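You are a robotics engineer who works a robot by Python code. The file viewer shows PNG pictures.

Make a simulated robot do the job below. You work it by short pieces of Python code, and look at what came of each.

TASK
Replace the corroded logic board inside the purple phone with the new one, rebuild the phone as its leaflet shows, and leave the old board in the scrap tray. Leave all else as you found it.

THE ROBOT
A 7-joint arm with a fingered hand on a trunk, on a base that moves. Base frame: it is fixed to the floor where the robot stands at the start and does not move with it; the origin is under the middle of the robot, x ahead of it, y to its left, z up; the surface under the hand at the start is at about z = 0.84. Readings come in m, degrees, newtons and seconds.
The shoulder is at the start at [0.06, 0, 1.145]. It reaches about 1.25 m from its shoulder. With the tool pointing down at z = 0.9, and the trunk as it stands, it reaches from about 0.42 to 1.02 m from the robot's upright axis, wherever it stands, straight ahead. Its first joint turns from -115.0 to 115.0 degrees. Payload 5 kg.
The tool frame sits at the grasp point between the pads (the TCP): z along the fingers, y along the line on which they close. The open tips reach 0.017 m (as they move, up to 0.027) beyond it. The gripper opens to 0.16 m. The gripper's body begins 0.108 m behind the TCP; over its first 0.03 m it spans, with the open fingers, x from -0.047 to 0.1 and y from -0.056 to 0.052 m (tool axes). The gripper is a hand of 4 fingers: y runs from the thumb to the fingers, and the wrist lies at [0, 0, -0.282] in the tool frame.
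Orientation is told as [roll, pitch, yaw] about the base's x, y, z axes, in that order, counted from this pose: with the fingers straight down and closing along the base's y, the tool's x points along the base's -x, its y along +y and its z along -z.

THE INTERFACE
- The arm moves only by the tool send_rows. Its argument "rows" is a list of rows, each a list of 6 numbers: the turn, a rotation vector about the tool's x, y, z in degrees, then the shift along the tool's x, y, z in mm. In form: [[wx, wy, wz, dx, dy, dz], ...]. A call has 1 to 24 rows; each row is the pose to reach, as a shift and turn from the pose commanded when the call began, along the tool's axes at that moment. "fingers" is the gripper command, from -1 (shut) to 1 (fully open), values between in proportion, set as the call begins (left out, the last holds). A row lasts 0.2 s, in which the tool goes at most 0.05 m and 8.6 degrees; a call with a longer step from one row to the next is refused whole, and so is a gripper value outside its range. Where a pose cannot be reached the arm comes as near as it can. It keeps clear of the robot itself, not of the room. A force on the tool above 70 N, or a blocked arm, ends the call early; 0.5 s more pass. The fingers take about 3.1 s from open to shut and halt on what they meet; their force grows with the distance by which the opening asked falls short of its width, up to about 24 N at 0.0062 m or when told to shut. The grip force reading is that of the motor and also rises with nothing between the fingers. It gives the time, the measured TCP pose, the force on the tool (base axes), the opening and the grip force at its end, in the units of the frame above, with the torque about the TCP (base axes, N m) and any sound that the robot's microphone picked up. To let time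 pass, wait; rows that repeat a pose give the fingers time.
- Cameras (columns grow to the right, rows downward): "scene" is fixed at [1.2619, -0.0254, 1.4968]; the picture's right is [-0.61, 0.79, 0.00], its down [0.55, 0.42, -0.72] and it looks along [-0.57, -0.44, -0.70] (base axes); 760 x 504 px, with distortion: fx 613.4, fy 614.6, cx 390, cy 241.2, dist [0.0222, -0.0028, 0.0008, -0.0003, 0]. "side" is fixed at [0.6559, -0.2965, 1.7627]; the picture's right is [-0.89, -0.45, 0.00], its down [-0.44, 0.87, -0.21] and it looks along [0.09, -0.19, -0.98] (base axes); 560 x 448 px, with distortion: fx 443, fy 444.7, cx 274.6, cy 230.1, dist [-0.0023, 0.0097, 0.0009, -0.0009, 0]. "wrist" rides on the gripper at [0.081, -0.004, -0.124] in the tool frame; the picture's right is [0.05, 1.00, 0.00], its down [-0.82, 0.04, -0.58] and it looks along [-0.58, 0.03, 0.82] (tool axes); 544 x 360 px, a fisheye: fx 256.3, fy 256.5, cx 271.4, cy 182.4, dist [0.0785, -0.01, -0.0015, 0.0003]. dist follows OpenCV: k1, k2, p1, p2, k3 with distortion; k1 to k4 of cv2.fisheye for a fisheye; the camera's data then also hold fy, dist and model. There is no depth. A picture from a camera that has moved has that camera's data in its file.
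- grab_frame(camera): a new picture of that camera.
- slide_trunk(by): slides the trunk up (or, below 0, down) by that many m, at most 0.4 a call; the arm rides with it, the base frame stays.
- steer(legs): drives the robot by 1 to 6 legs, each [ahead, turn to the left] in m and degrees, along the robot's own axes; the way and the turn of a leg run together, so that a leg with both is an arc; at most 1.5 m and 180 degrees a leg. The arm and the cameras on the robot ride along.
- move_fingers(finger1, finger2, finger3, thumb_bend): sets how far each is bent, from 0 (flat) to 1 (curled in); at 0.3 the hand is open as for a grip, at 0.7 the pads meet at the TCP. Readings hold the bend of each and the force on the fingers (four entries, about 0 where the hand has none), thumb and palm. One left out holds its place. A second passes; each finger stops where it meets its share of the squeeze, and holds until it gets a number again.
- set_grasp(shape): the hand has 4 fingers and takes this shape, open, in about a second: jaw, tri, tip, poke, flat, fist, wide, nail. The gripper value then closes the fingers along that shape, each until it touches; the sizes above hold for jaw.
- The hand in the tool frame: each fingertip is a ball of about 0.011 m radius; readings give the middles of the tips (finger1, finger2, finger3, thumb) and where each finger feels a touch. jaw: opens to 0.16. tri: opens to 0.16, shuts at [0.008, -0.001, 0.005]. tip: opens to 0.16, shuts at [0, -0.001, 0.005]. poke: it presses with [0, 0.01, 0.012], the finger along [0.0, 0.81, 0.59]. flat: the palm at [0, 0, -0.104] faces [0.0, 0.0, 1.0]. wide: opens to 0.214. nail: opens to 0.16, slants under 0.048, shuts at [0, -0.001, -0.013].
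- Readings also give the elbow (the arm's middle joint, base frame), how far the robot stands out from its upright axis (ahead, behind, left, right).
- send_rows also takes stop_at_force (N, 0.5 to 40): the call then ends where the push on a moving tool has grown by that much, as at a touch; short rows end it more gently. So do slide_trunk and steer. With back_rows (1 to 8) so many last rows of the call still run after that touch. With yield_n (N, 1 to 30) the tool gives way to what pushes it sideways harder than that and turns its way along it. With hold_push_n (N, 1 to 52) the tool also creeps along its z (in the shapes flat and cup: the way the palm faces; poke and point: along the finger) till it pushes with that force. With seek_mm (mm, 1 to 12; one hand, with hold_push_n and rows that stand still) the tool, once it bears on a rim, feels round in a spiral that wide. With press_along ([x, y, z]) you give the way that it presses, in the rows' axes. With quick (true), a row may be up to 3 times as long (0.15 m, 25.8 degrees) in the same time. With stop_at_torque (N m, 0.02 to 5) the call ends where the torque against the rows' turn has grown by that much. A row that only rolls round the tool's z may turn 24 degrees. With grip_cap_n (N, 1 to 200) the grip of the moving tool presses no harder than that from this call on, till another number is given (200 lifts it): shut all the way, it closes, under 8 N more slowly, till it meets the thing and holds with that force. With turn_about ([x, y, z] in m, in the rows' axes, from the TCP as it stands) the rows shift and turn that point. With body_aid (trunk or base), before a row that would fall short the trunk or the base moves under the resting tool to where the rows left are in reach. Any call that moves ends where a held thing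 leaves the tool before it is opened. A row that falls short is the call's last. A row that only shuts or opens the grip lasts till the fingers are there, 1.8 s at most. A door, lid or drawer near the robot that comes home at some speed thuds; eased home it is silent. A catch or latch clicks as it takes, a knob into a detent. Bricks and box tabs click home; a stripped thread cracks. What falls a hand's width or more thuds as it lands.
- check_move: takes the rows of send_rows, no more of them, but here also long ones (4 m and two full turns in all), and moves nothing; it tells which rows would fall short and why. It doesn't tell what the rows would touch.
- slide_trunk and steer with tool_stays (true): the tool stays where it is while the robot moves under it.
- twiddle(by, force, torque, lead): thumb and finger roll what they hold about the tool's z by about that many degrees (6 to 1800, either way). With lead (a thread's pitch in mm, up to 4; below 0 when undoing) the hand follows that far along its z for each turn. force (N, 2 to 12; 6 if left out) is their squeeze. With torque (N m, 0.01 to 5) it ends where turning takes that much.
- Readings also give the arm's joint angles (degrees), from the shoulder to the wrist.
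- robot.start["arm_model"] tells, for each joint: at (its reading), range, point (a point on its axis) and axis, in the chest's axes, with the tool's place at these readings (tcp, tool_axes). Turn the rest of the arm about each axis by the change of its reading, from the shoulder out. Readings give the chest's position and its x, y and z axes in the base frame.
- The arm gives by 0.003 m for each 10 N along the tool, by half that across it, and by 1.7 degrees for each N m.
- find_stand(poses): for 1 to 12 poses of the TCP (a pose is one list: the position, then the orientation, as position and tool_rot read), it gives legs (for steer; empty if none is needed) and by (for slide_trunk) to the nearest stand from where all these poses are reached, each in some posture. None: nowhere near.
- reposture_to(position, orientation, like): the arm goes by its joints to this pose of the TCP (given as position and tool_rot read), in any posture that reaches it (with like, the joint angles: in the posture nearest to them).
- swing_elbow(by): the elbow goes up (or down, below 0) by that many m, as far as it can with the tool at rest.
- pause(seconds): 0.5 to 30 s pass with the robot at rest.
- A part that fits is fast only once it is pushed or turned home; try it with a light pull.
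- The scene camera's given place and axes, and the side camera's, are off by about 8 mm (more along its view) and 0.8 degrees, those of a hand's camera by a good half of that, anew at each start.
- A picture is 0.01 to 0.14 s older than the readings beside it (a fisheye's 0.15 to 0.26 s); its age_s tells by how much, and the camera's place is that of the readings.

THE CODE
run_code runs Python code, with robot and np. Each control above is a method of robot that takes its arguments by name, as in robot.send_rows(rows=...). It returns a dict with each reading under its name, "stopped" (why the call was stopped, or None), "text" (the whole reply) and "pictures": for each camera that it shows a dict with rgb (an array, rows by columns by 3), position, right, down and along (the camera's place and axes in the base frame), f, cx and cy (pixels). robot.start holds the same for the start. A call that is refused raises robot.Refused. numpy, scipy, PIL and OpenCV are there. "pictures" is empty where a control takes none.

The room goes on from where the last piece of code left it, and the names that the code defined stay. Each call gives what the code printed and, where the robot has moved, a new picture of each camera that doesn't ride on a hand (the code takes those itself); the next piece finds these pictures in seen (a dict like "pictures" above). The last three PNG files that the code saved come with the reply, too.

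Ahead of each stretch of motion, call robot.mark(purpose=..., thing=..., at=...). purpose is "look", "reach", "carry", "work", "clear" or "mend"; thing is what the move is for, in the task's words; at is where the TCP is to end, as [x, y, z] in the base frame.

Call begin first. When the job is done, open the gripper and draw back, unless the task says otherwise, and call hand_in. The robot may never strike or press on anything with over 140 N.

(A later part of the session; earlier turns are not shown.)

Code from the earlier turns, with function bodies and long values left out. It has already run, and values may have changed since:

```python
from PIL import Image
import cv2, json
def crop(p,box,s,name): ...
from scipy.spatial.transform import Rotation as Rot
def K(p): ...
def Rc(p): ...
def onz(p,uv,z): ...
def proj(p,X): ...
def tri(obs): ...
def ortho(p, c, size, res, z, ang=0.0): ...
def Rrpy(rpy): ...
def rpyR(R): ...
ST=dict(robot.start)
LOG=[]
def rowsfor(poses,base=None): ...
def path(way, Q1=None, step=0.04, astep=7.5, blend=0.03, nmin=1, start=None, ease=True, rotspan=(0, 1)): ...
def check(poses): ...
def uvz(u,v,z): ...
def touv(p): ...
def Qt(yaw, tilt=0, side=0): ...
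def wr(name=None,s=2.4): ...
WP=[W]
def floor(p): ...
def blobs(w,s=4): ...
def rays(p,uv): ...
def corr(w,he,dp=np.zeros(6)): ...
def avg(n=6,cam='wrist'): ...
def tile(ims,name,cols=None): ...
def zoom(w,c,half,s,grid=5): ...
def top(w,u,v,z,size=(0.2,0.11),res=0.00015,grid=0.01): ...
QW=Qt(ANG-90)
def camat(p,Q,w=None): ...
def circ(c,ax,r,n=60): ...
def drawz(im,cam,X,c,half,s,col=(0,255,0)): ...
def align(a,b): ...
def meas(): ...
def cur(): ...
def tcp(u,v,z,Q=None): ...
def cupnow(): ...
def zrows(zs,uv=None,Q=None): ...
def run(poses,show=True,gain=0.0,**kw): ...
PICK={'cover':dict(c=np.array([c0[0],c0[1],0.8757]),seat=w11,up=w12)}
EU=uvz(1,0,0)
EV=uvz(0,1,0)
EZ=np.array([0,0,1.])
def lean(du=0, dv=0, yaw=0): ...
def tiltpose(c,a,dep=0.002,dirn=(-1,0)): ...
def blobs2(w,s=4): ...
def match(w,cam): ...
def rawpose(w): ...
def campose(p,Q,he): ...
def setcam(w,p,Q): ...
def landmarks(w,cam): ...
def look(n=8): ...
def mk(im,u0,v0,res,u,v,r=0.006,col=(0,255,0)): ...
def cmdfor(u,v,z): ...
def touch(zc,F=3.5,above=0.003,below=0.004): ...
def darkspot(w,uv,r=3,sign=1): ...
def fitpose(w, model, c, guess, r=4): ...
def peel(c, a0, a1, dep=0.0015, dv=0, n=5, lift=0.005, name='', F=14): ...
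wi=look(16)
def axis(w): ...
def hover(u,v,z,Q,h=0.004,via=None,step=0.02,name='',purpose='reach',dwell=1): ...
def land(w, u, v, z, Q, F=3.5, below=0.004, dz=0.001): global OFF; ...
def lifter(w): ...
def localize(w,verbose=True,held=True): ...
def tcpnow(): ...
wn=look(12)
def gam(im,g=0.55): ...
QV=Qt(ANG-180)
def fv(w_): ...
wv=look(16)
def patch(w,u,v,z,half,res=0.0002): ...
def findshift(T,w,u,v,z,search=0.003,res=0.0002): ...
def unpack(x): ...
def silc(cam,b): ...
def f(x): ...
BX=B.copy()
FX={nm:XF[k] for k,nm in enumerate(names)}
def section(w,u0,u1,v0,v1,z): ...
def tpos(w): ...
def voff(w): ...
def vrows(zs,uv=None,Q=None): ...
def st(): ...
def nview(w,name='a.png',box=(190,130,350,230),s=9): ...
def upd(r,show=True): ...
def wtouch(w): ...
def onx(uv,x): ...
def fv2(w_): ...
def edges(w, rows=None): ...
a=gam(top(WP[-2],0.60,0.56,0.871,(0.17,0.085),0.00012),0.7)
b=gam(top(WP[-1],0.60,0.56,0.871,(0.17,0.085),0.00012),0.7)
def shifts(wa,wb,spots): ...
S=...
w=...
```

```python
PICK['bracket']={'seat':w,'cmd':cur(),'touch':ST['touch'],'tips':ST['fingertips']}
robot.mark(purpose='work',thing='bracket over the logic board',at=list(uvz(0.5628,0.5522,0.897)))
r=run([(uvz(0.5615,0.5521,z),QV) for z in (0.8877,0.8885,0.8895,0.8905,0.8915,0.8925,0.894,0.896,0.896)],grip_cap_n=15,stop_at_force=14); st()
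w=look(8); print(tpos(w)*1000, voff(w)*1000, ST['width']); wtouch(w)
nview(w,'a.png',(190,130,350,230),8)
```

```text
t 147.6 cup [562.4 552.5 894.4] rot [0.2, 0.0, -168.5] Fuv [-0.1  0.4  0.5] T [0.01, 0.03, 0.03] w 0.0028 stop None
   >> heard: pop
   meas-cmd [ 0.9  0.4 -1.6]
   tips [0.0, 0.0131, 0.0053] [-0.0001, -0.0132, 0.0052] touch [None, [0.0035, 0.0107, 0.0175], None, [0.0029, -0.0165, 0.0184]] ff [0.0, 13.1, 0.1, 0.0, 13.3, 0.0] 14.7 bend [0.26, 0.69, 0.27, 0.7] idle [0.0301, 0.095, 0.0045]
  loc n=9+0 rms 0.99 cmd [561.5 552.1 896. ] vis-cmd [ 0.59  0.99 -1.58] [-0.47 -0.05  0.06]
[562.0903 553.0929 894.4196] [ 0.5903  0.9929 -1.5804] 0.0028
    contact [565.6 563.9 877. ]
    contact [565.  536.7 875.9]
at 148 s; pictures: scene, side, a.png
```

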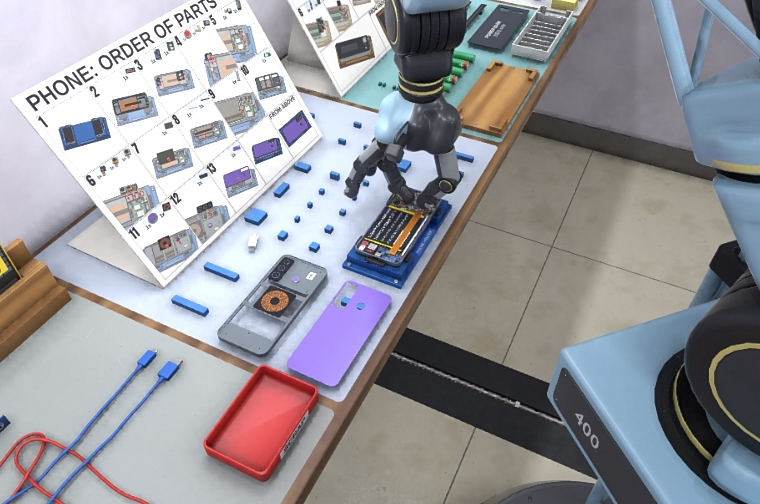

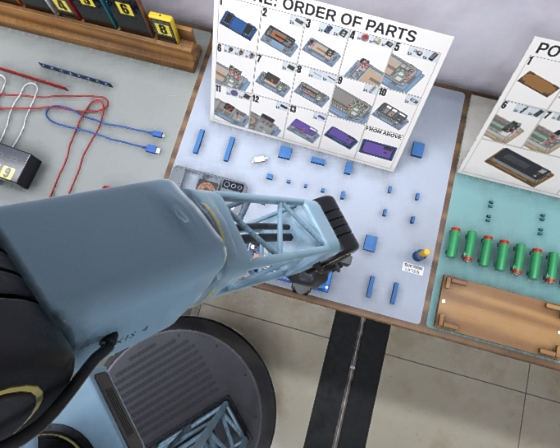

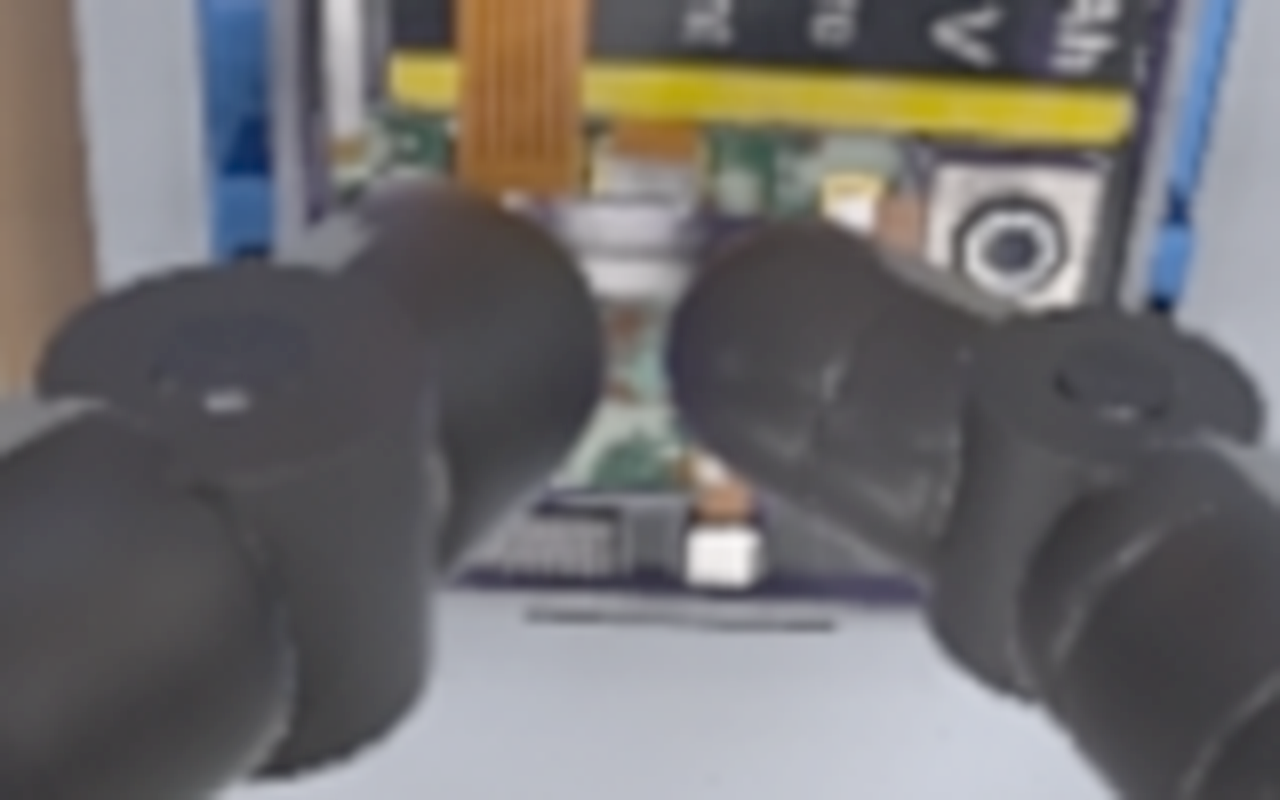

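```python
PICK['bracket']['up']=w
for i,b in enumerate(BX): print(i,(np.array(b)*1000).round(1))
sc=avg(6,'scene'); sd=avg(6,'side')
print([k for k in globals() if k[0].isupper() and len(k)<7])
Image.fromarray(gam(w['rgb'].astype(np.uint8),0.8)).resize((1088,720),Image.LANCZOS).save('b.png')
im=np.full((520,720,3),230,np.uint8)
def P(u,v): return (int((0.92-u)*1100),int((0.90-v)*1100))
for i,b in enumerate(BX):
    cv2.rectangle(im,P(b[0]+b[2]/2,b[1]+b[3]/2),P(b[0]-b[2]/2,b[1]-b[3]/2),(40,90,200),-1); cv2.putText(im,str(i),P(b[0]-b[2]/2-0.002,b[1]),0,0.4,(0,0,0))
cv2.rectangle(im,P(0.682,0.598),P(0.521,0.524),(120,0,160),1); cv2.line(im,P(0.84,0.81),P(0.42,0.81),(0,0,0),2); cv2.line(im,P(0.92,0.475),P(0.27,0.475),(0,0,0),2); cv2.circle(im,P(0.3405,0.635),10,(200,150,0),-1)
for u in np.arange(0.3,0.91,0.05): cv2.putText(im,'%d'%round(u*1000),P(u+0.012,0.44),0,0.4,(255,0,0))
for v in np.arange(0.5,0.9,0.05): cv2.putText(im,'%d'%round(v*1000),P(0.919,v-0.003),0,0.4,(255,0,0))
Image.fromarray(im).save('a.png')
```

```text
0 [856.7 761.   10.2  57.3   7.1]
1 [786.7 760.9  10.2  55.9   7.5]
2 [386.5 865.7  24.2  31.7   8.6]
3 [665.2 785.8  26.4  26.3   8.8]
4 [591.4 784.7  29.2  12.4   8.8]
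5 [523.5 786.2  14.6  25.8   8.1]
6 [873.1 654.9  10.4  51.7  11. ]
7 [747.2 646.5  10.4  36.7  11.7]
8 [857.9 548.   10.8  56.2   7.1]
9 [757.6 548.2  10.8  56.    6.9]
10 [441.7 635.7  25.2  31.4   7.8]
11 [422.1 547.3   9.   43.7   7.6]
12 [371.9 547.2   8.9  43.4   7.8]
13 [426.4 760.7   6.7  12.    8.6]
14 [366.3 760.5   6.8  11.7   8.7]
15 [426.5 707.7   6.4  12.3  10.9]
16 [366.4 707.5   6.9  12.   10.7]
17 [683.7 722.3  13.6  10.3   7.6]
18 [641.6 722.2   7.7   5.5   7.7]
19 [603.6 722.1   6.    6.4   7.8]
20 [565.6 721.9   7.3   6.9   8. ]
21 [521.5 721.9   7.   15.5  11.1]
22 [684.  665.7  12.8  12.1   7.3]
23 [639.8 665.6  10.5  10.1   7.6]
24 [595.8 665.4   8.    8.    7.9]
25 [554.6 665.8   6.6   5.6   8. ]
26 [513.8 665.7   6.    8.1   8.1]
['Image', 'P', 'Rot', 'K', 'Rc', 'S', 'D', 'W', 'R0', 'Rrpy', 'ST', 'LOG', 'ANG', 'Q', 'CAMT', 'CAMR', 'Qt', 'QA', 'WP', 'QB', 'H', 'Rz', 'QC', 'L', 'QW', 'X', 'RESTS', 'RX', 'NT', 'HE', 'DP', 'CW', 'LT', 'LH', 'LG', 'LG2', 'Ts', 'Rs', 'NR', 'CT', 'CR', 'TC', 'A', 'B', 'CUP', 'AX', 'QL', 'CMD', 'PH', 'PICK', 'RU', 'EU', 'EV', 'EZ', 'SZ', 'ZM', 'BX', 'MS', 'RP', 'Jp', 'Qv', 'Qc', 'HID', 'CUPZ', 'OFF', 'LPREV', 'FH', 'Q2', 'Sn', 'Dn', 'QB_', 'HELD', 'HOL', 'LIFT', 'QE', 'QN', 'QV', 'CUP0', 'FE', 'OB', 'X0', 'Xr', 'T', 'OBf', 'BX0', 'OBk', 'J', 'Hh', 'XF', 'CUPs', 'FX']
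at 148 s; pictures: b.png, a.png
```

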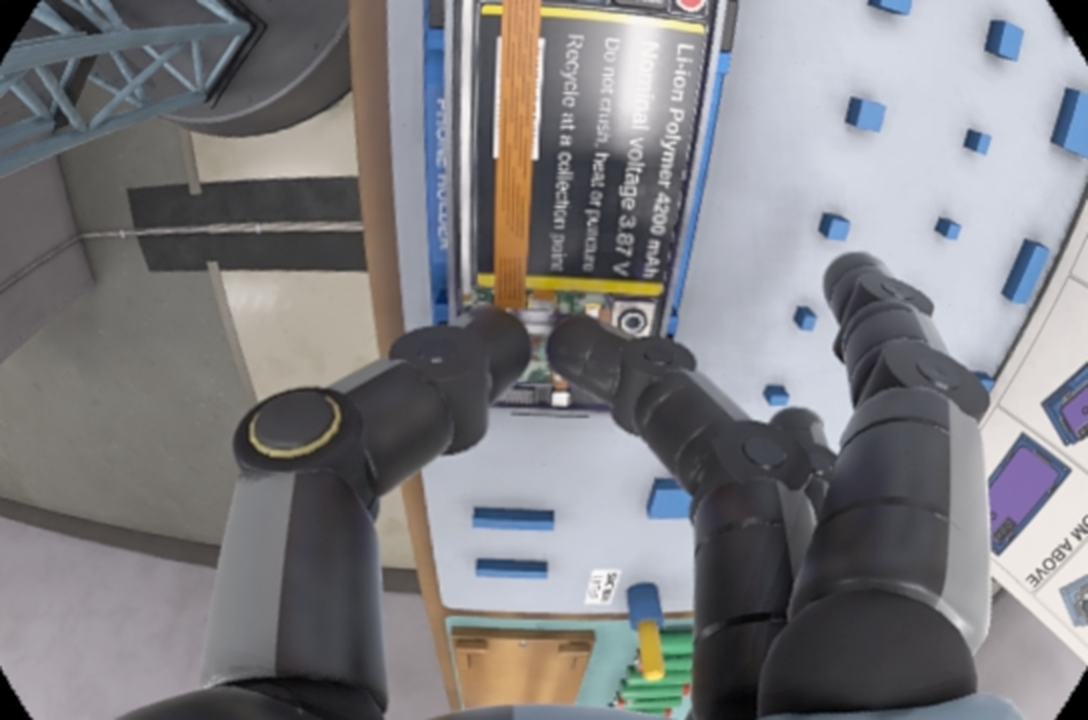

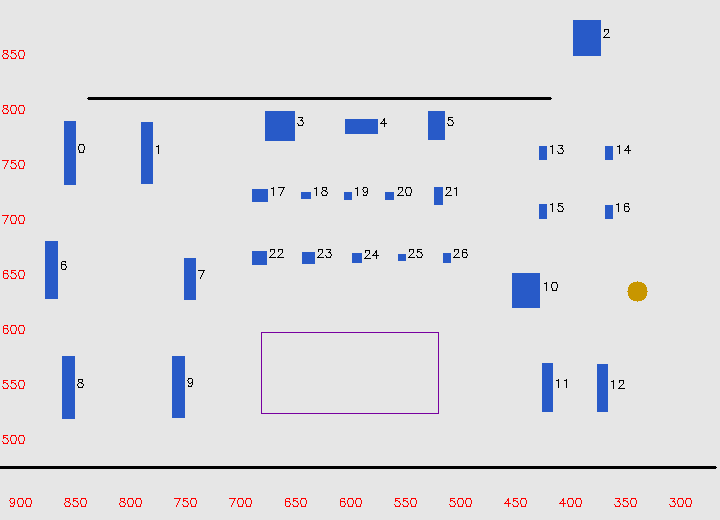

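```python
for r in LOG:
    if r['shape']=='nail' or r['width']>0.02: print(r['clock'],r['shape'],r['width'],r['finger_force'],r['bend'],r['fingertips'])
ims=[]
for i in (0,2,4,5,6,47,48,49): 
    im=gam(WP[i]['rgb'].astype(np.uint8),0.7).copy(); cv2.putText(im,str(i),(10,30),0,1,(255,0,0)); ims.append(im)
tile(ims,'a.png',3)
```

```text
4.7 jaw 0.16 0.1 [0.3, 0.3, 0.3, 0.3] [[0.0298, 0.0897, 0.006], [0.001, 0.0901, 0.0059], [-0.0305, 0.09, 0.0058], [0.0002, -0.092, 0.0038]]
8.9 jaw 0.16 0.0 [0.3, 0.3, 0.3, 0.3] [[0.0298, 0.0897, 0.006], [0.001, 0.0901, 0.0059], [-0.0305, 0.09, 0.0058], [0.0002, -0.092, 0.0038]]
13.7 jaw 0.16 0.2 [0.3, 0.3, 0.3, 0.3] [[0.0298, 0.0897, 0.006], [0.001, 0.0901, 0.0059], [-0.0305, 0.09, 0.0058], [0.0002, -0.092, 0.0038]]
24.5 jaw 0.16 0.0 [0.3, 0.3, 0.3, 0.3] [[0.0298, 0.0897, 0.006], [0.001, 0.0901, 0.0059], [-0.0305, 0.09, 0.0058], [0.0002, -0.092, 0.0038]]
27.9 jaw 0.16 0.1 [0.3, 0.3, 0.3, 0.3] [[0.0298, 0.0897, 0.006], [0.001, 0.0901, 0.0059], [-0.0305, 0.09, 0.0058], [0.0002, -0.092, 0.0038]]
28.8 tip 0.16 0.0 [0.03, 0.3, 0.03, 0.27] [[0.0293, 0.1219, -0.0117], [0.001, 0.0901, 0.0059], [-0.0293, 0.1222, -0.012], [-0.0005, -0.0933, 0.005]]
31.5 tip 0.0465 0.1 [0.02, 0.6, 0.02, 0.57] [[0.0298, 0.1229, -0.014], [-0.0003, 0.0305, 0.0064], [-0.0298, 0.1232, -0.0143], [0.0001, -0.0375, 0.0042]]
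33.2 tip 0.0246 0.0 [0.05, 0.64, 0.05, 0.64] [[0.03, 0.1201, -0.0096], [0.0007, 0.023, 0.0057], [-0.0296, 0.1194, -0.0099], [0.0, -0.0253, 0.0033]]
107.7 tip 0.029 0.0 [0.02, 0.63, 0.02, 0.63] [[0.0301, 0.1243, -0.0138], [0.0004, 0.0254, 0.0062], [-0.0294, 0.1223, -0.0129], [0.0004, -0.0275, 0.0042]]
108.6 nail 0.1599 0.0 [0.02, 0.31, 0.02, 0.31] [[0.0301, 0.1243, -0.0138], [0.0, 0.0889, 0.0075], [-0.0294, 0.1223, -0.0129], [0.0003, -0.089, 0.0061]]
112.1 nail 0.0197 0.2 [0.01, 0.72, 0.03, 0.55] [[0.0297, 0.1246, -0.0147], [0.0001, 0.0176, -0.0137], [-0.0299, 0.1227, -0.0128], [0.0004, -0.0233, -0.0134]]
117.1 nail 0.0301 0.1 [0.01, 0.67, 0.02, 0.52] [[0.0297, 0.1246, -0.0147], [0.0005, 0.0265, -0.0123], [-0.0299, 0.1227, -0.0128], [-0.0002, -0.0291, -0.0144]]
118.0 nail 0.0347 0.0 [0.01, 0.66, 0.02, 0.51] [[0.0297, 0.1246, -0.0147], [-0.0006, 0.0294, -0.0124], [-0.0299, 0.1227, -0.0128], [0.0003, -0.03, -0.0139]]
121.2 nail 0.0351 0.0 [0.01, 0.66, 0.02, 0.51] [[0.0297, 0.1246, -0.0147], [-0.0006, 0.0294, -0.0124], [-0.0299, 0.1227, -0.0128], [0.0003, -0.03, -0.0139]]
124.5 nail 0.0001 4.7 [0.21, 0.76, 0.16, 0.86] [[0.0301, 0.1016, 0.0015], [-0.0002, 0.006, -0.0119], [-0.0291, 0.1063, -0.0004], [-0.001, -0.0125, -0.0132]]
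125.8 nail 0.0001 5.4 [0.23, 0.76, 0.16, 0.86] [[0.0297, 0.1002, 0.0019], [-0.0002, 0.006, -0.0119], [-0.0291, 0.1063, -0.0004], [-0.001, -0.0125, -0.0132]]
126.7 tip 0.1592 0.0 [0.03, 0.31, 0.02, 0.32] [[0.03, 0.1231, -0.0138], [0.0003, 0.0881, 0.007], [-0.0295, 0.1231, -0.0118], [0.0, -0.0886, 0.0054]]
at 148 s; pictures: a.png
```

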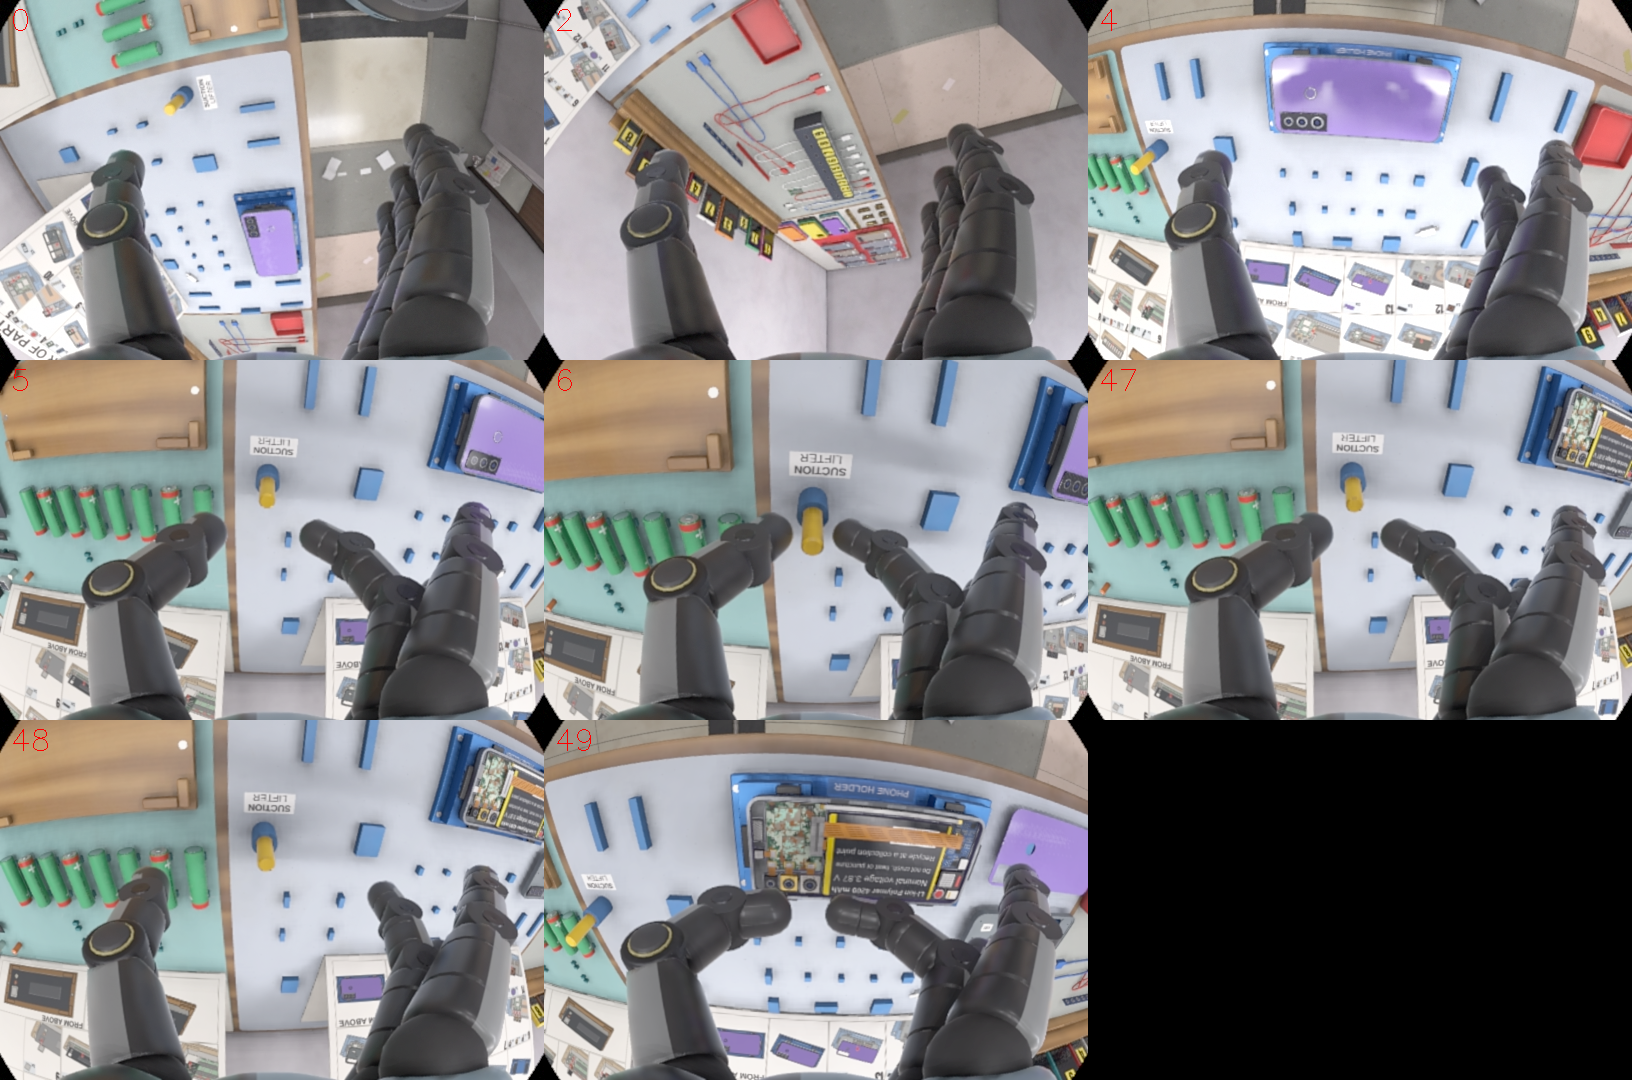

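```python
tgt=np.array([0.4725,0.671,0.8617])
robot.mark(purpose='carry',thing='bracket',at=list(uvz(*tgt)))
ps=path([uvz(0.5615,0.5521,0.912),uvz(tgt[0],tgt[1],0.900),uvz(tgt[0],tgt[1],0.8675)],QV,step=0.03,blend=0.025)
run(ps); st()
r=run(vrows(np.arange(0.8665,0.8585,-0.001),tgt[:2],QV),stop_at_force=2); st()
w=look(8); print(tpos(w)*1000, voff(w)*1000, ST['width']); wtouch(w)
nview(w,'a.png',(190,130,350,230),8)
```

```text
t 150.0 cup [474.  672.1 865.2] rot [0.2, 0.0, -168.5] Fuv [ 0.  -0.2  0.5] T [0.01, 0.03, -0.02] w 0.0027 stop None
   meas-cmd [ 1.5  1.1 -2.3]
   tips [0.0, 0.0131, 0.0053] [0.0003, -0.0135, 0.0045] touch [None, [0.0029, 0.0103, 0.0184], None, [0.0029, -0.0157, 0.0187]] ff [0.0, 13.1, 0.0, 0.0, 13.3, 0.1] 14.8 bend [0.26, 0.69, 0.27, 0.7] idle [0.0301, 0.095, 0.0045]
t 152.1 cup [474.4 671.5 861.1] rot [0.2, 0.0, -168.5] Fuv [-0.5 -0.2  1.8] T [0.06, 0.0, 0.0] w 0.0026 stop stopped in row 8: the force on the tool changed by as much as was asked; the commanded pose now lies on the row's line, as far along as the tool got
   >> stopped in row 8: the force on the tool changed by as much as was asked; the commanded pose now lies on the row's line, as far along as the tool got
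   tips [0.0, 0.0131, 0.0053] [0.0003, -0.0135, 0.0045] touch [None, [0.0027, 0.011, 0.0179], None, [0.0037, -0.016, 0.0191]] ff [0.0, 13.1, 0.1, 0.0, 13.6, 0.0] 15.4 bend [0.26, 0.69, 0.27, 0.7] idle [0.0301, 0.095, 0.0045]
  loc n=5+0 rms 0.61 cmd [472.5 671.  861.1] vis-cmd [2.01 0.83 0.45] [-0.3   0.08  0.12]
[474.505  671.8302 861.5471] [2.005  0.8302 0.4471] 0.0026
    contact [477.2 682.9 843.7]
    contact [478.1 655.9 842.4]
at 152 s; pictures: scene, side, a.png
```

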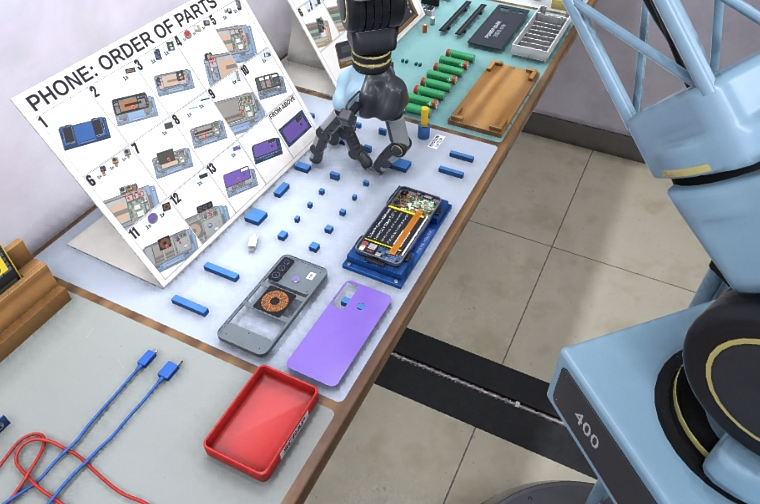

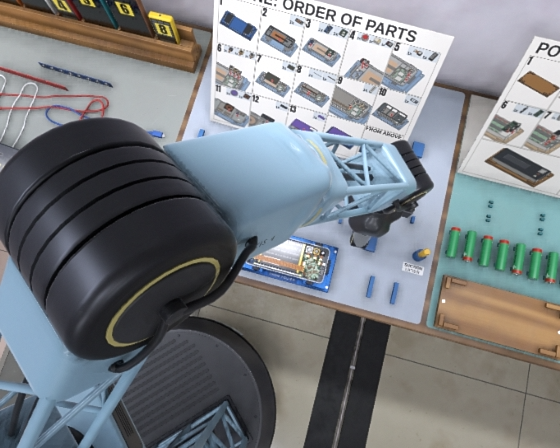

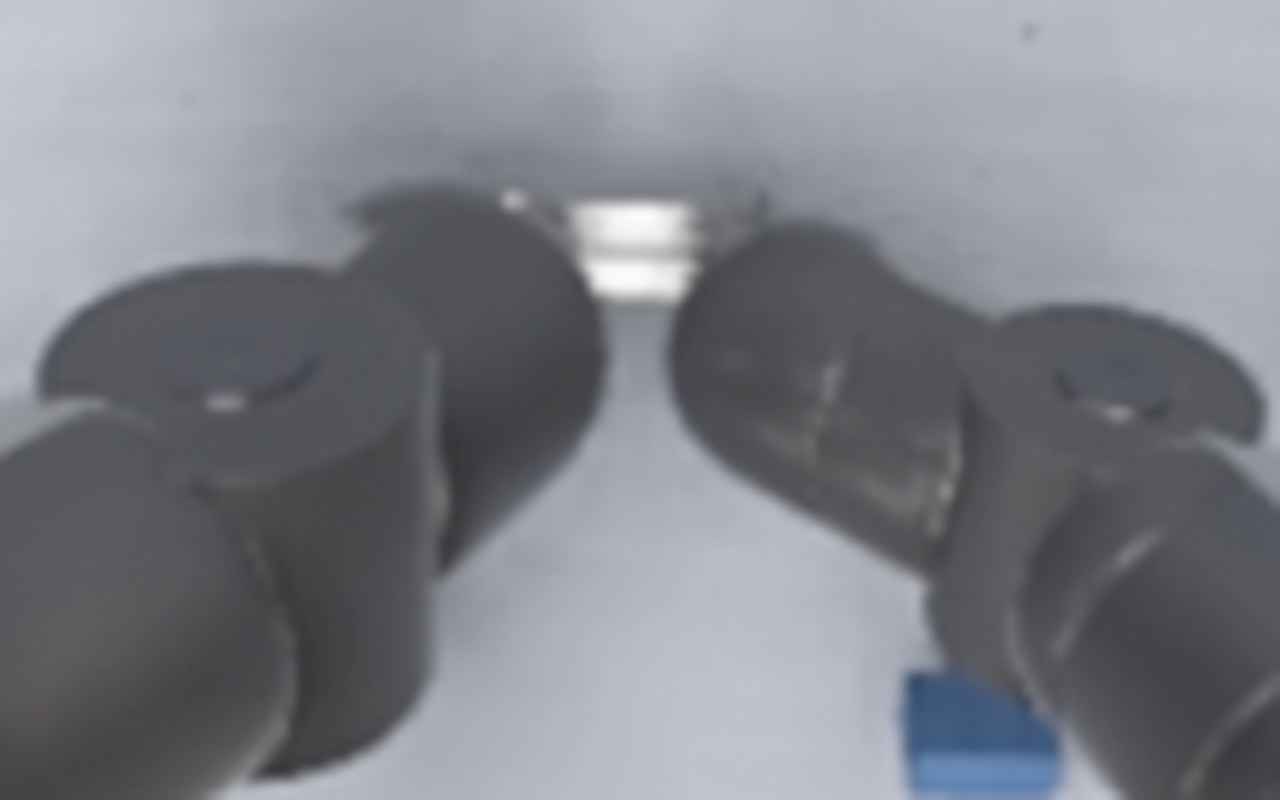

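```python
PICK['bracket']['rest']=w; PICK['bracket']['restcmd']=cur()
c=tcpnow()
robot.mark(purpose='clear',thing='bracket',at=list(uvz(c[0],c[1],0.885)))
run(vrows([c[2]+0.0003,c[2]+0.0008,0.866,0.875,0.885,0.885],c[:2],QV),fingers=fv(0.016),grip_cap_n=200); st()
w=look(8); PICK['bracket']['left']=w; print(tpos(w)*1000)
Image.fromarray(gam(top(w,0.477,0.669,0.8458,(0.05,0.05),0.0001),0.8)).save('b.png')
a=gam(top(wn,0.66,0.548,0.870,(0.06,0.06),0.00008,0.005),0.7); b=gam(top(wi,0.66,0.548,0.870,(0.06,0.06),0.00008,0.005),0.7); c_=gam(top(wv,0.66,0.548,0.870,(0.06,0.06),0.00008,0.005),0.7)
tile([a,b,c_],'a.png',3)
```

```text
t 154.1 cup [474.6 672.2 885.3] rot [0.3, 0.0, -168.5] Fuv [ 1.   0.3 -0.6] T [-0.01, -0.02, 0.06] w 0.0169 stop None
   meas-cmd [2.1 1.2 0.3]
   tips [0.0006, 0.019, 0.0057] [0.0001, -0.0219, 0.0038] touch None ff [0.1, 0.1, 0.0, 0.0, 0.1, 0.1] 0.0 bend [0.01, 0.66, 0.02, 0.66] idle [0.0297, 0.1251, -0.015]
  loc n=1+0 rms 0.06 cmd [472.5 671.  885. ] vis-cmd [3.27 1.33 0.86] [-0.28 -0.02 -0.02]
[475.766  672.3307 885.8568]
at 154 s; pictures: scene, side, b.png
```

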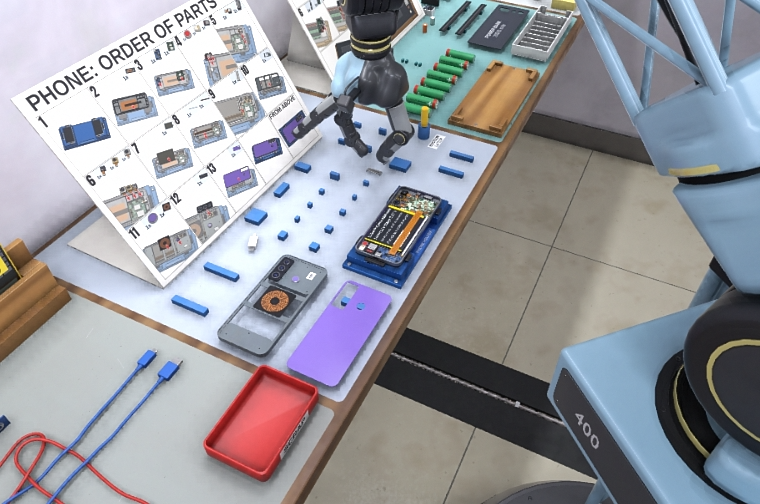

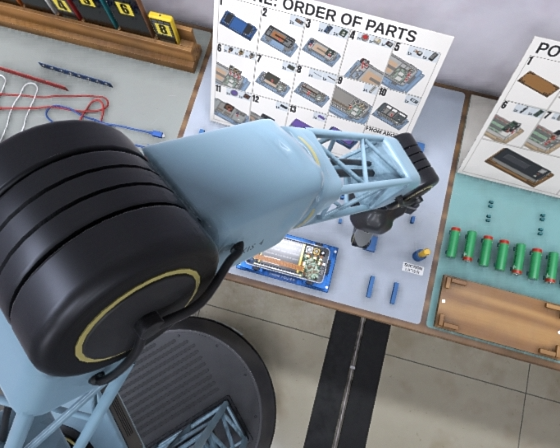

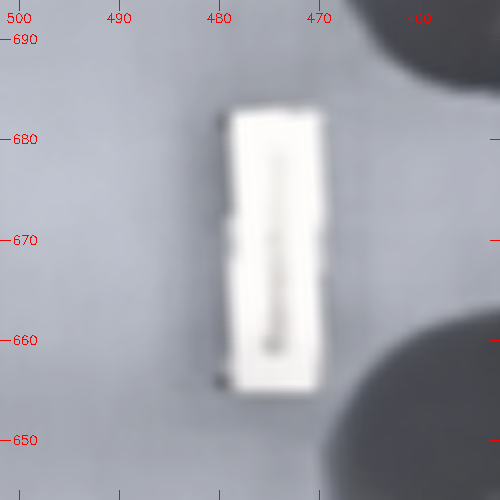

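```python
a=gam(top(wn,0.66,0.548,0.870,(0.05,0.06),0.0001,0.005),0.7); b=gam(top(wi,0.66,0.548,0.870,(0.05,0.06),0.0001,0.005),0.7); c_=gam(top(wv,0.66,0.548,0.870,(0.05,0.06),0.0001,0.005),0.7)
Image.fromarray(np.hstack([a,b,c_])).save('c.png')
for x in (wn,wi,wv): print((touv(x['position'])*1000).round())
nview(wn,'d.png',(230,50,400,150),9)
```

```text
[ 561.  490. 1029.]
[ 553.  503. 1059.]
[ 653.  548. 1014.]
at 154 s; pictures: c.png, d.png
```

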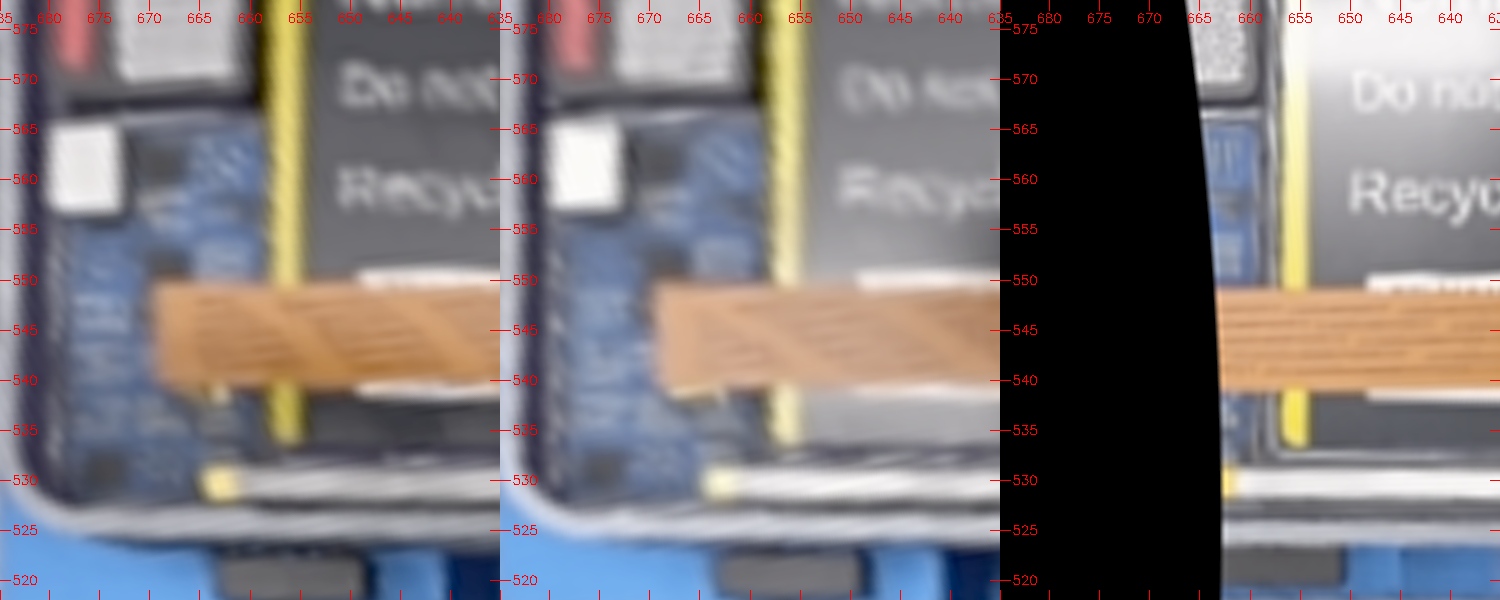

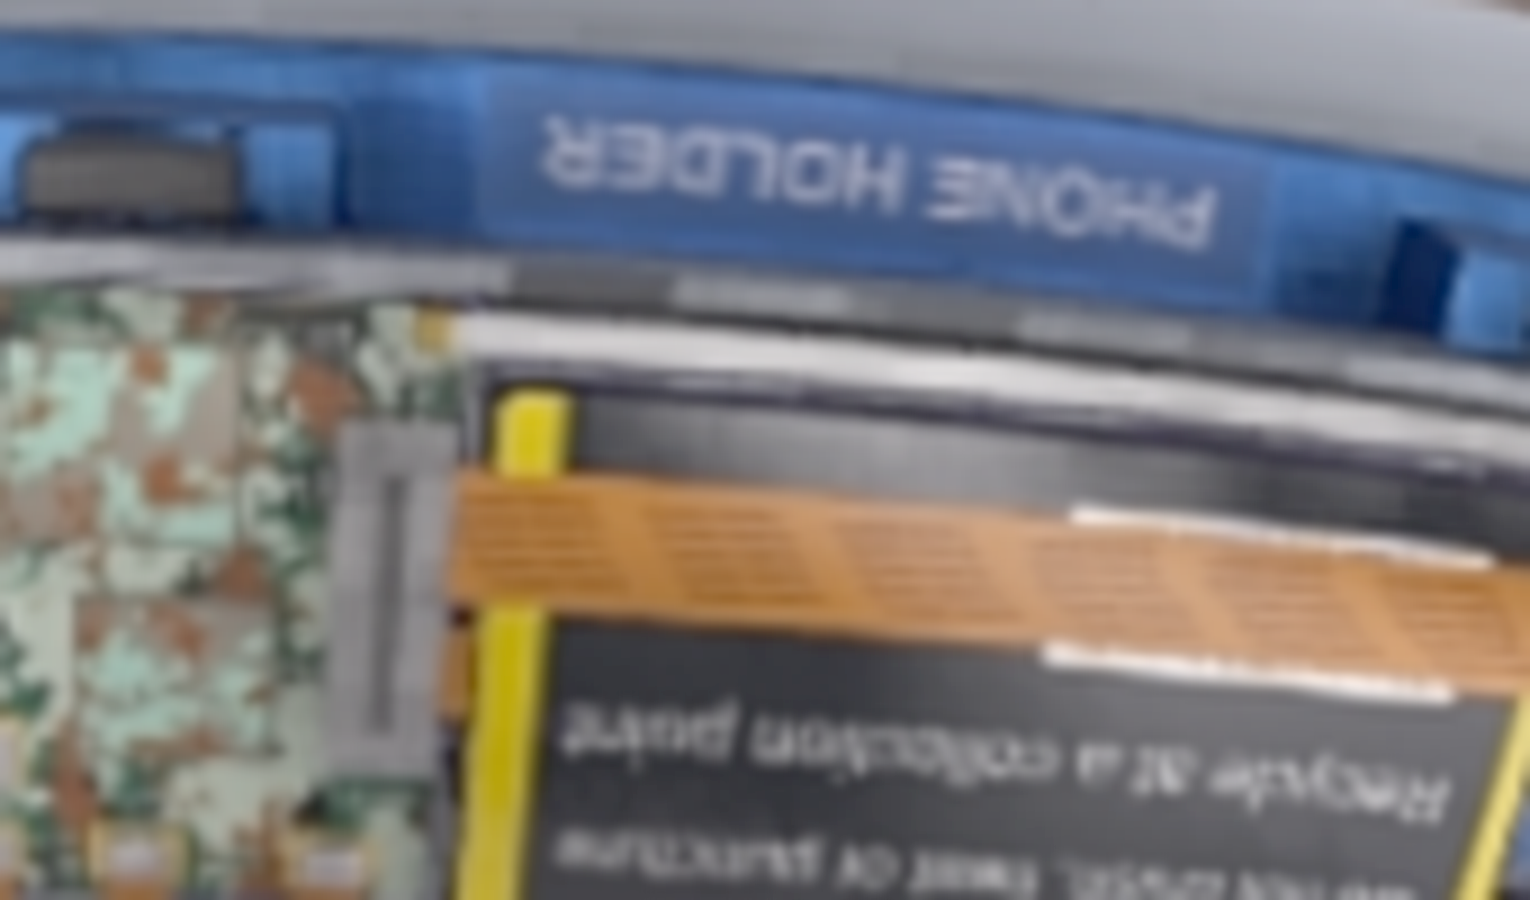

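```python
robot.mark(purpose='reach',thing='flex cable',at=list(uvz(0.6184,0.5442,0.887)))
ps=path([uvz(0.50,0.65,0.915),uvz(0.617,0.5435,0.915),uvz(0.617,0.5435,0.897)],QW,step=0.025,blend=0.03,rotspan=(0,0.88))
run(ps+ps[-1:],fingers=fv(0.085)); st()
w=look(10); print(tpos(w)*1000, voff(w)*1000, ST['width']); wf0=w
Image.fromarray(gam(top(w,0.615,0.548,0.8715,(0.15,0.06),0.0001,0.005),0.7)).save('a.png')
nview(w,'b.png',(110,90,430,260),5)
```

```text
t 158.8 cup [618.4 544.  897.3] rot [-0.1, -0.1, -78.3] Fuv [-0.3  0.3  0.3] T [0.01, -0.04, 0.0] w 0.0844 stop None
   meas-cmd [1.4 0.5 0.3]
   tips [-0.0001, 0.053, 0.0067] [0.0, -0.0549, 0.0043] touch None ff [0.0, 0.0, 0.1, 0.0, 0.0, 0.1] 0.0 bend [0.01, 0.49, 0.02, 0.49] idle [0.0297, 0.1251, -0.015]
  loc n=12+0 rms 0.56 cmd [617.  543.5 897. ] vis-cmd [1.12 0.94 1.46] [-0.12  0.04  0.22]
[618.1215 544.4414 898.4584] [1.1215 0.9414 1.4584] 0.0844
at 159 s; pictures: scene, side, a.png, b.png
```

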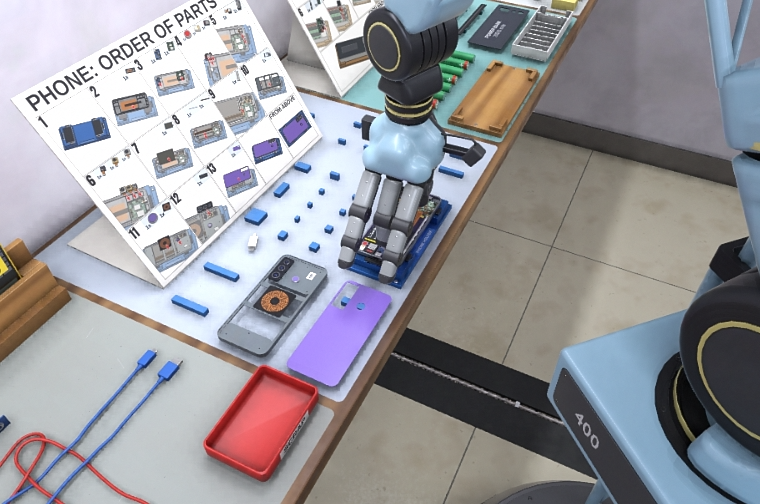

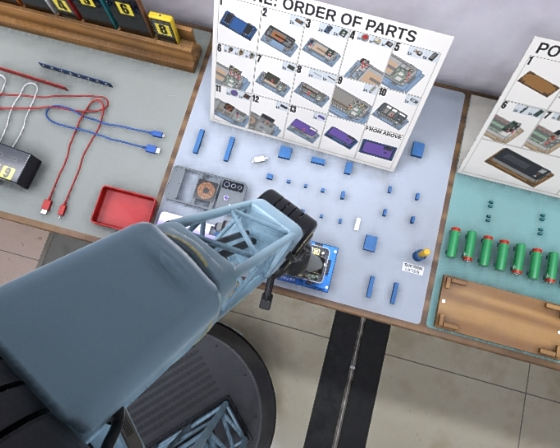

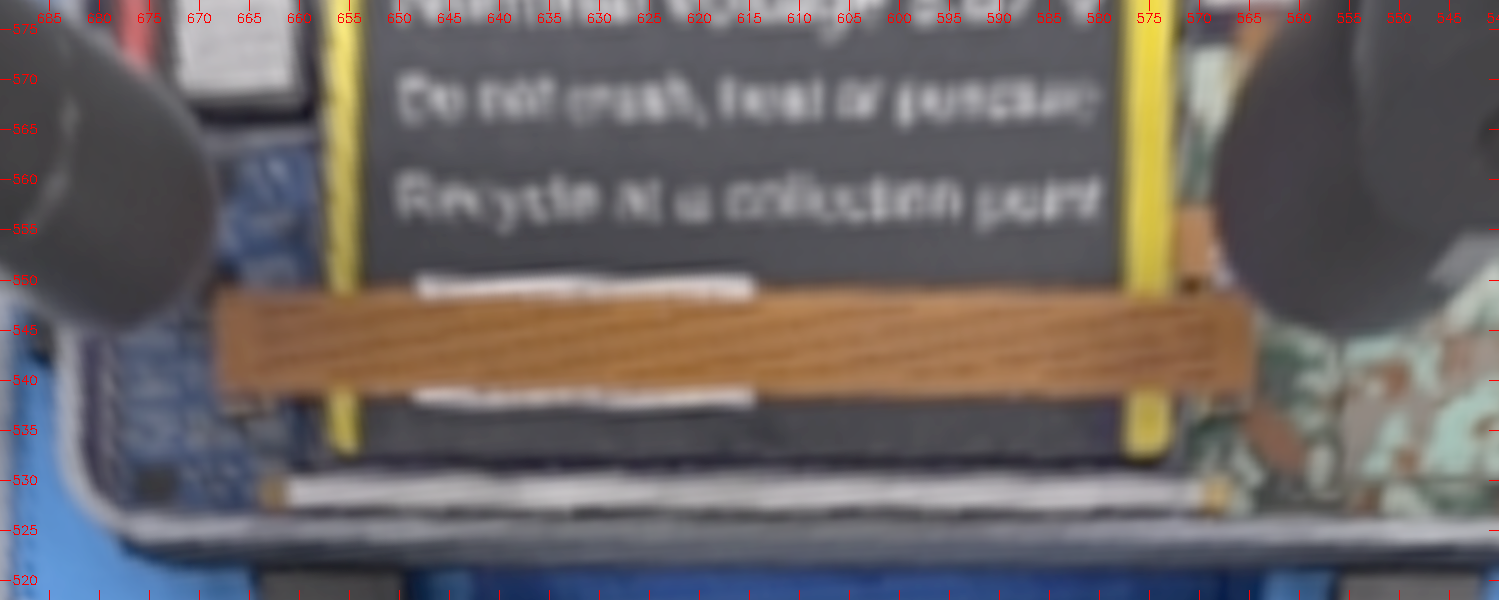

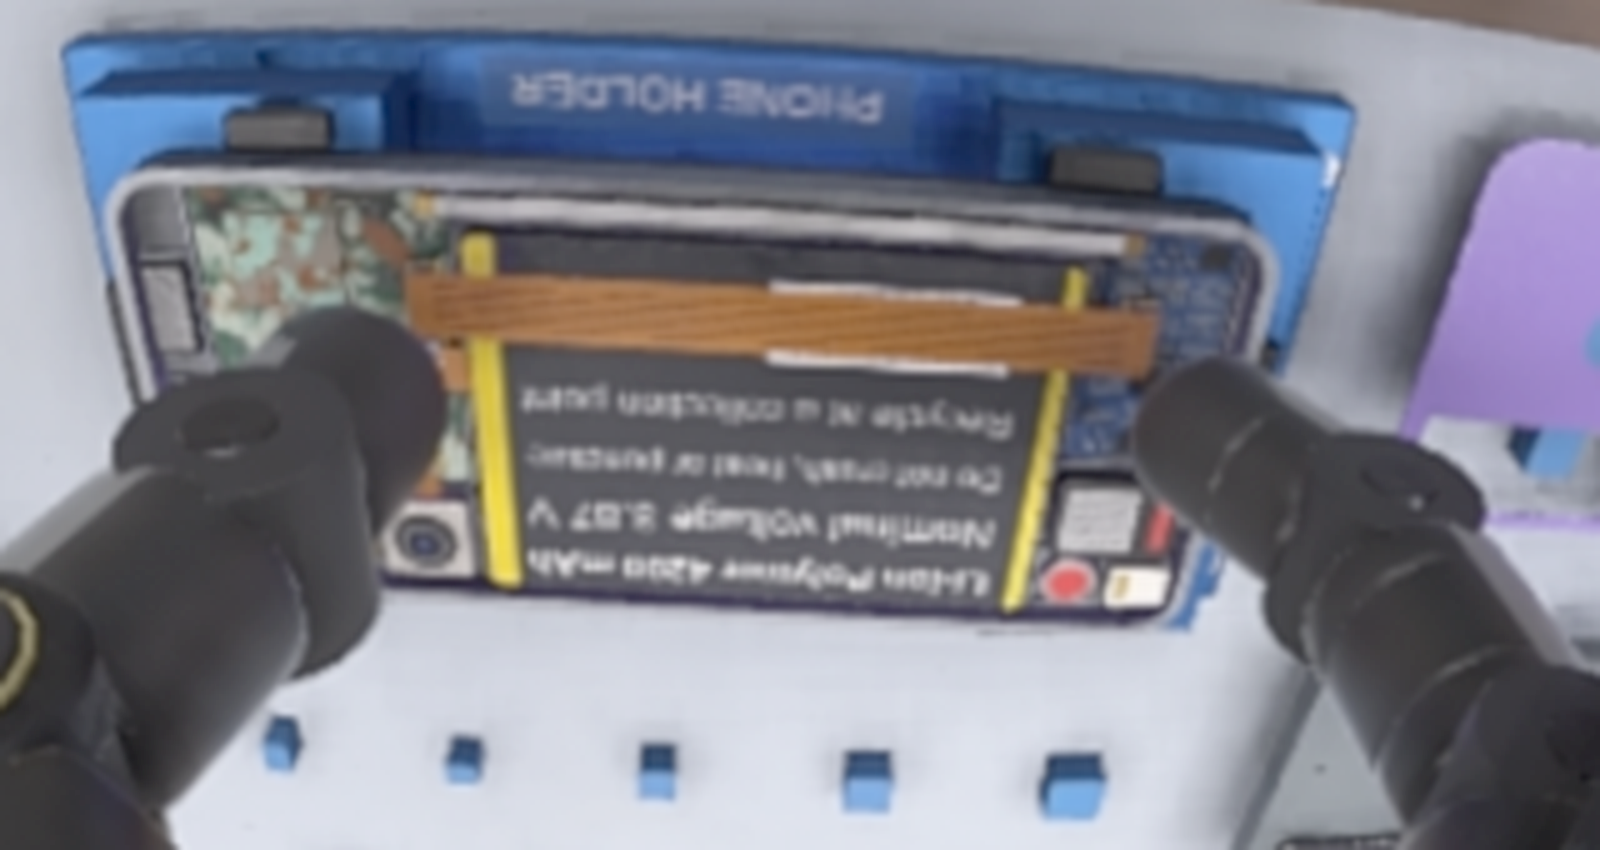

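```python
def nails(pt,pf,bt,bf):
    out=[]
    for px,b,x,s,r_,a0 in ((pt,bt,0.0115,1,0.0136,None),(pf,bf,0.0095,-1,0.0124,None)):
        J=onx(px,x); d=np.array([(b[0]-J[1])*s,b[1]-J[2]]); out.append((np.degrees(np.arctan2(d[0],d[1])).round(1),(np.linalg.norm(d)*1000).round(1)))
    return out
print('bracket hold',nails((190+232/8,130+358/8),(190+1118/8,130+380/8),(-0.0142,0.0047),(0.0125,0.0055)))
print('w15',nails((206.7,175),(338.3,179),(-0.0202,0.0045),(0.0173,0.0058)))
print('w85',nails((156,175),(390,187.4),(-0.0549,0.0043),(0.053,0.0063)))
print('nail35',nails((165.7,177.3),(367.7,189.3),(-0.030,-0.0139),(0.0294,-0.0124)))
print(onx((110+447/5,90+400/5),0)*1000,onx((110+1133/5,90+420/5),0)*1000)
```

```text
bracket hold [(np.float64(27.9), np.float64(24.4)), (np.float64(51.5), np.float64(26.9))]
w15 [(np.float64(28.0), np.float64(25.0)), (np.float64(49.1), np.float64(27.7))]
w85 [(np.float64(10.0), np.float64(24.4)), (np.float64(30.7), np.float64(28.2))]
nail35 [(np.float64(71.9), np.float64(24.2)), (np.float64(70.5), np.float64(24.9))]
[  0.     -42.2322   4.4788] [ 0.     43.4973  7.6203]
at 159 s; pictures: none, as the robot has not moved
```

```python
def Qa(Q,tu=0,tv=0,yaw=0):
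    # tu>0 raises the +u side, tv>0 raises the +v side
    return Rot.from_rotvec(np.radians(-tu*EV+tv*EU+yaw*EZ)).as_matrix()@Q
def mf(**k):
    r=upd(robot.move_fingers(**k)); st(); return r
robot.mark(purpose='reach',thing='flex cable',at=list(uvz(0.594,0.544,0.887)))
mf(finger2=0.384,thumb_bend=0.622)
QF=Qa(QW,0.5,0,-0.2)
ps=path([uvz(0.5945,0.5432,0.8955),uvz(0.5935,0.5432,0.8915)],QF,step=0.012,blend=0.004)
run(ps+ps[-1:],grip_cap_n=15); st()
w=look(10); print(tpos(w)*1000, voff(w)*1000, ST['width'])
Image.fromarray(gam(top(w,0.615,0.548,0.8715,(0.15,0.06),0.0001,0.005),0.7)).save('a.png')
nview(w,'b.png',(150,90,470,260),5)
```

```text
t 159.8 cup [618.2 544.  897.4] rot [-0.1, -0.1, -78.3] Fuv [-0.6 -0.4  0.2] T [0.02, 0.02, 0.02] w 0.1425 stop None
   >> mean force: [0.37, 0.03, -0.05]
   tips [-0.0002, 0.0737, 0.0057] [0.0001, -0.0286, 0.0038] touch None ff [0.1, 0.0, 0.0, 0.0, 0.0, 0.1] 0.0 bend [0.01, 0.38, 0.02, 0.62] idle [0.0297, 0.1251, -0.015]
t 160.8 cup [594.7 543.4 891. ] rot [-0.4, -0.4, -78.7] Fuv [-0.5 -0.3  1.2] T [-0.01, 0.0, 0.02] w 0.1426 stop None
   meas-cmd [ 1.2  0.2 -0.5]
   tips [-0.0002, 0.0737, 0.0057] [0.0001, -0.0286, 0.0038] touch None ff [0.0, 0.0, 0.0, 0.0, 0.0, 0.0] 0.1 bend [0.01, 0.38, 0.02, 0.62] idle [0.0297, 0.1251, -0.015]
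  loc n=12+0 rms 0.67 cmd [593.5 543.2 891.5] vis-cmd [1.89 0.95 1.62] [-0.28 -0.23 -0.02]
[595.3897 544.1491 893.1191] [1.8897 0.9491 1.6191] 0.1426
at 161 s; pictures: scene, side, a.png, b.png
```

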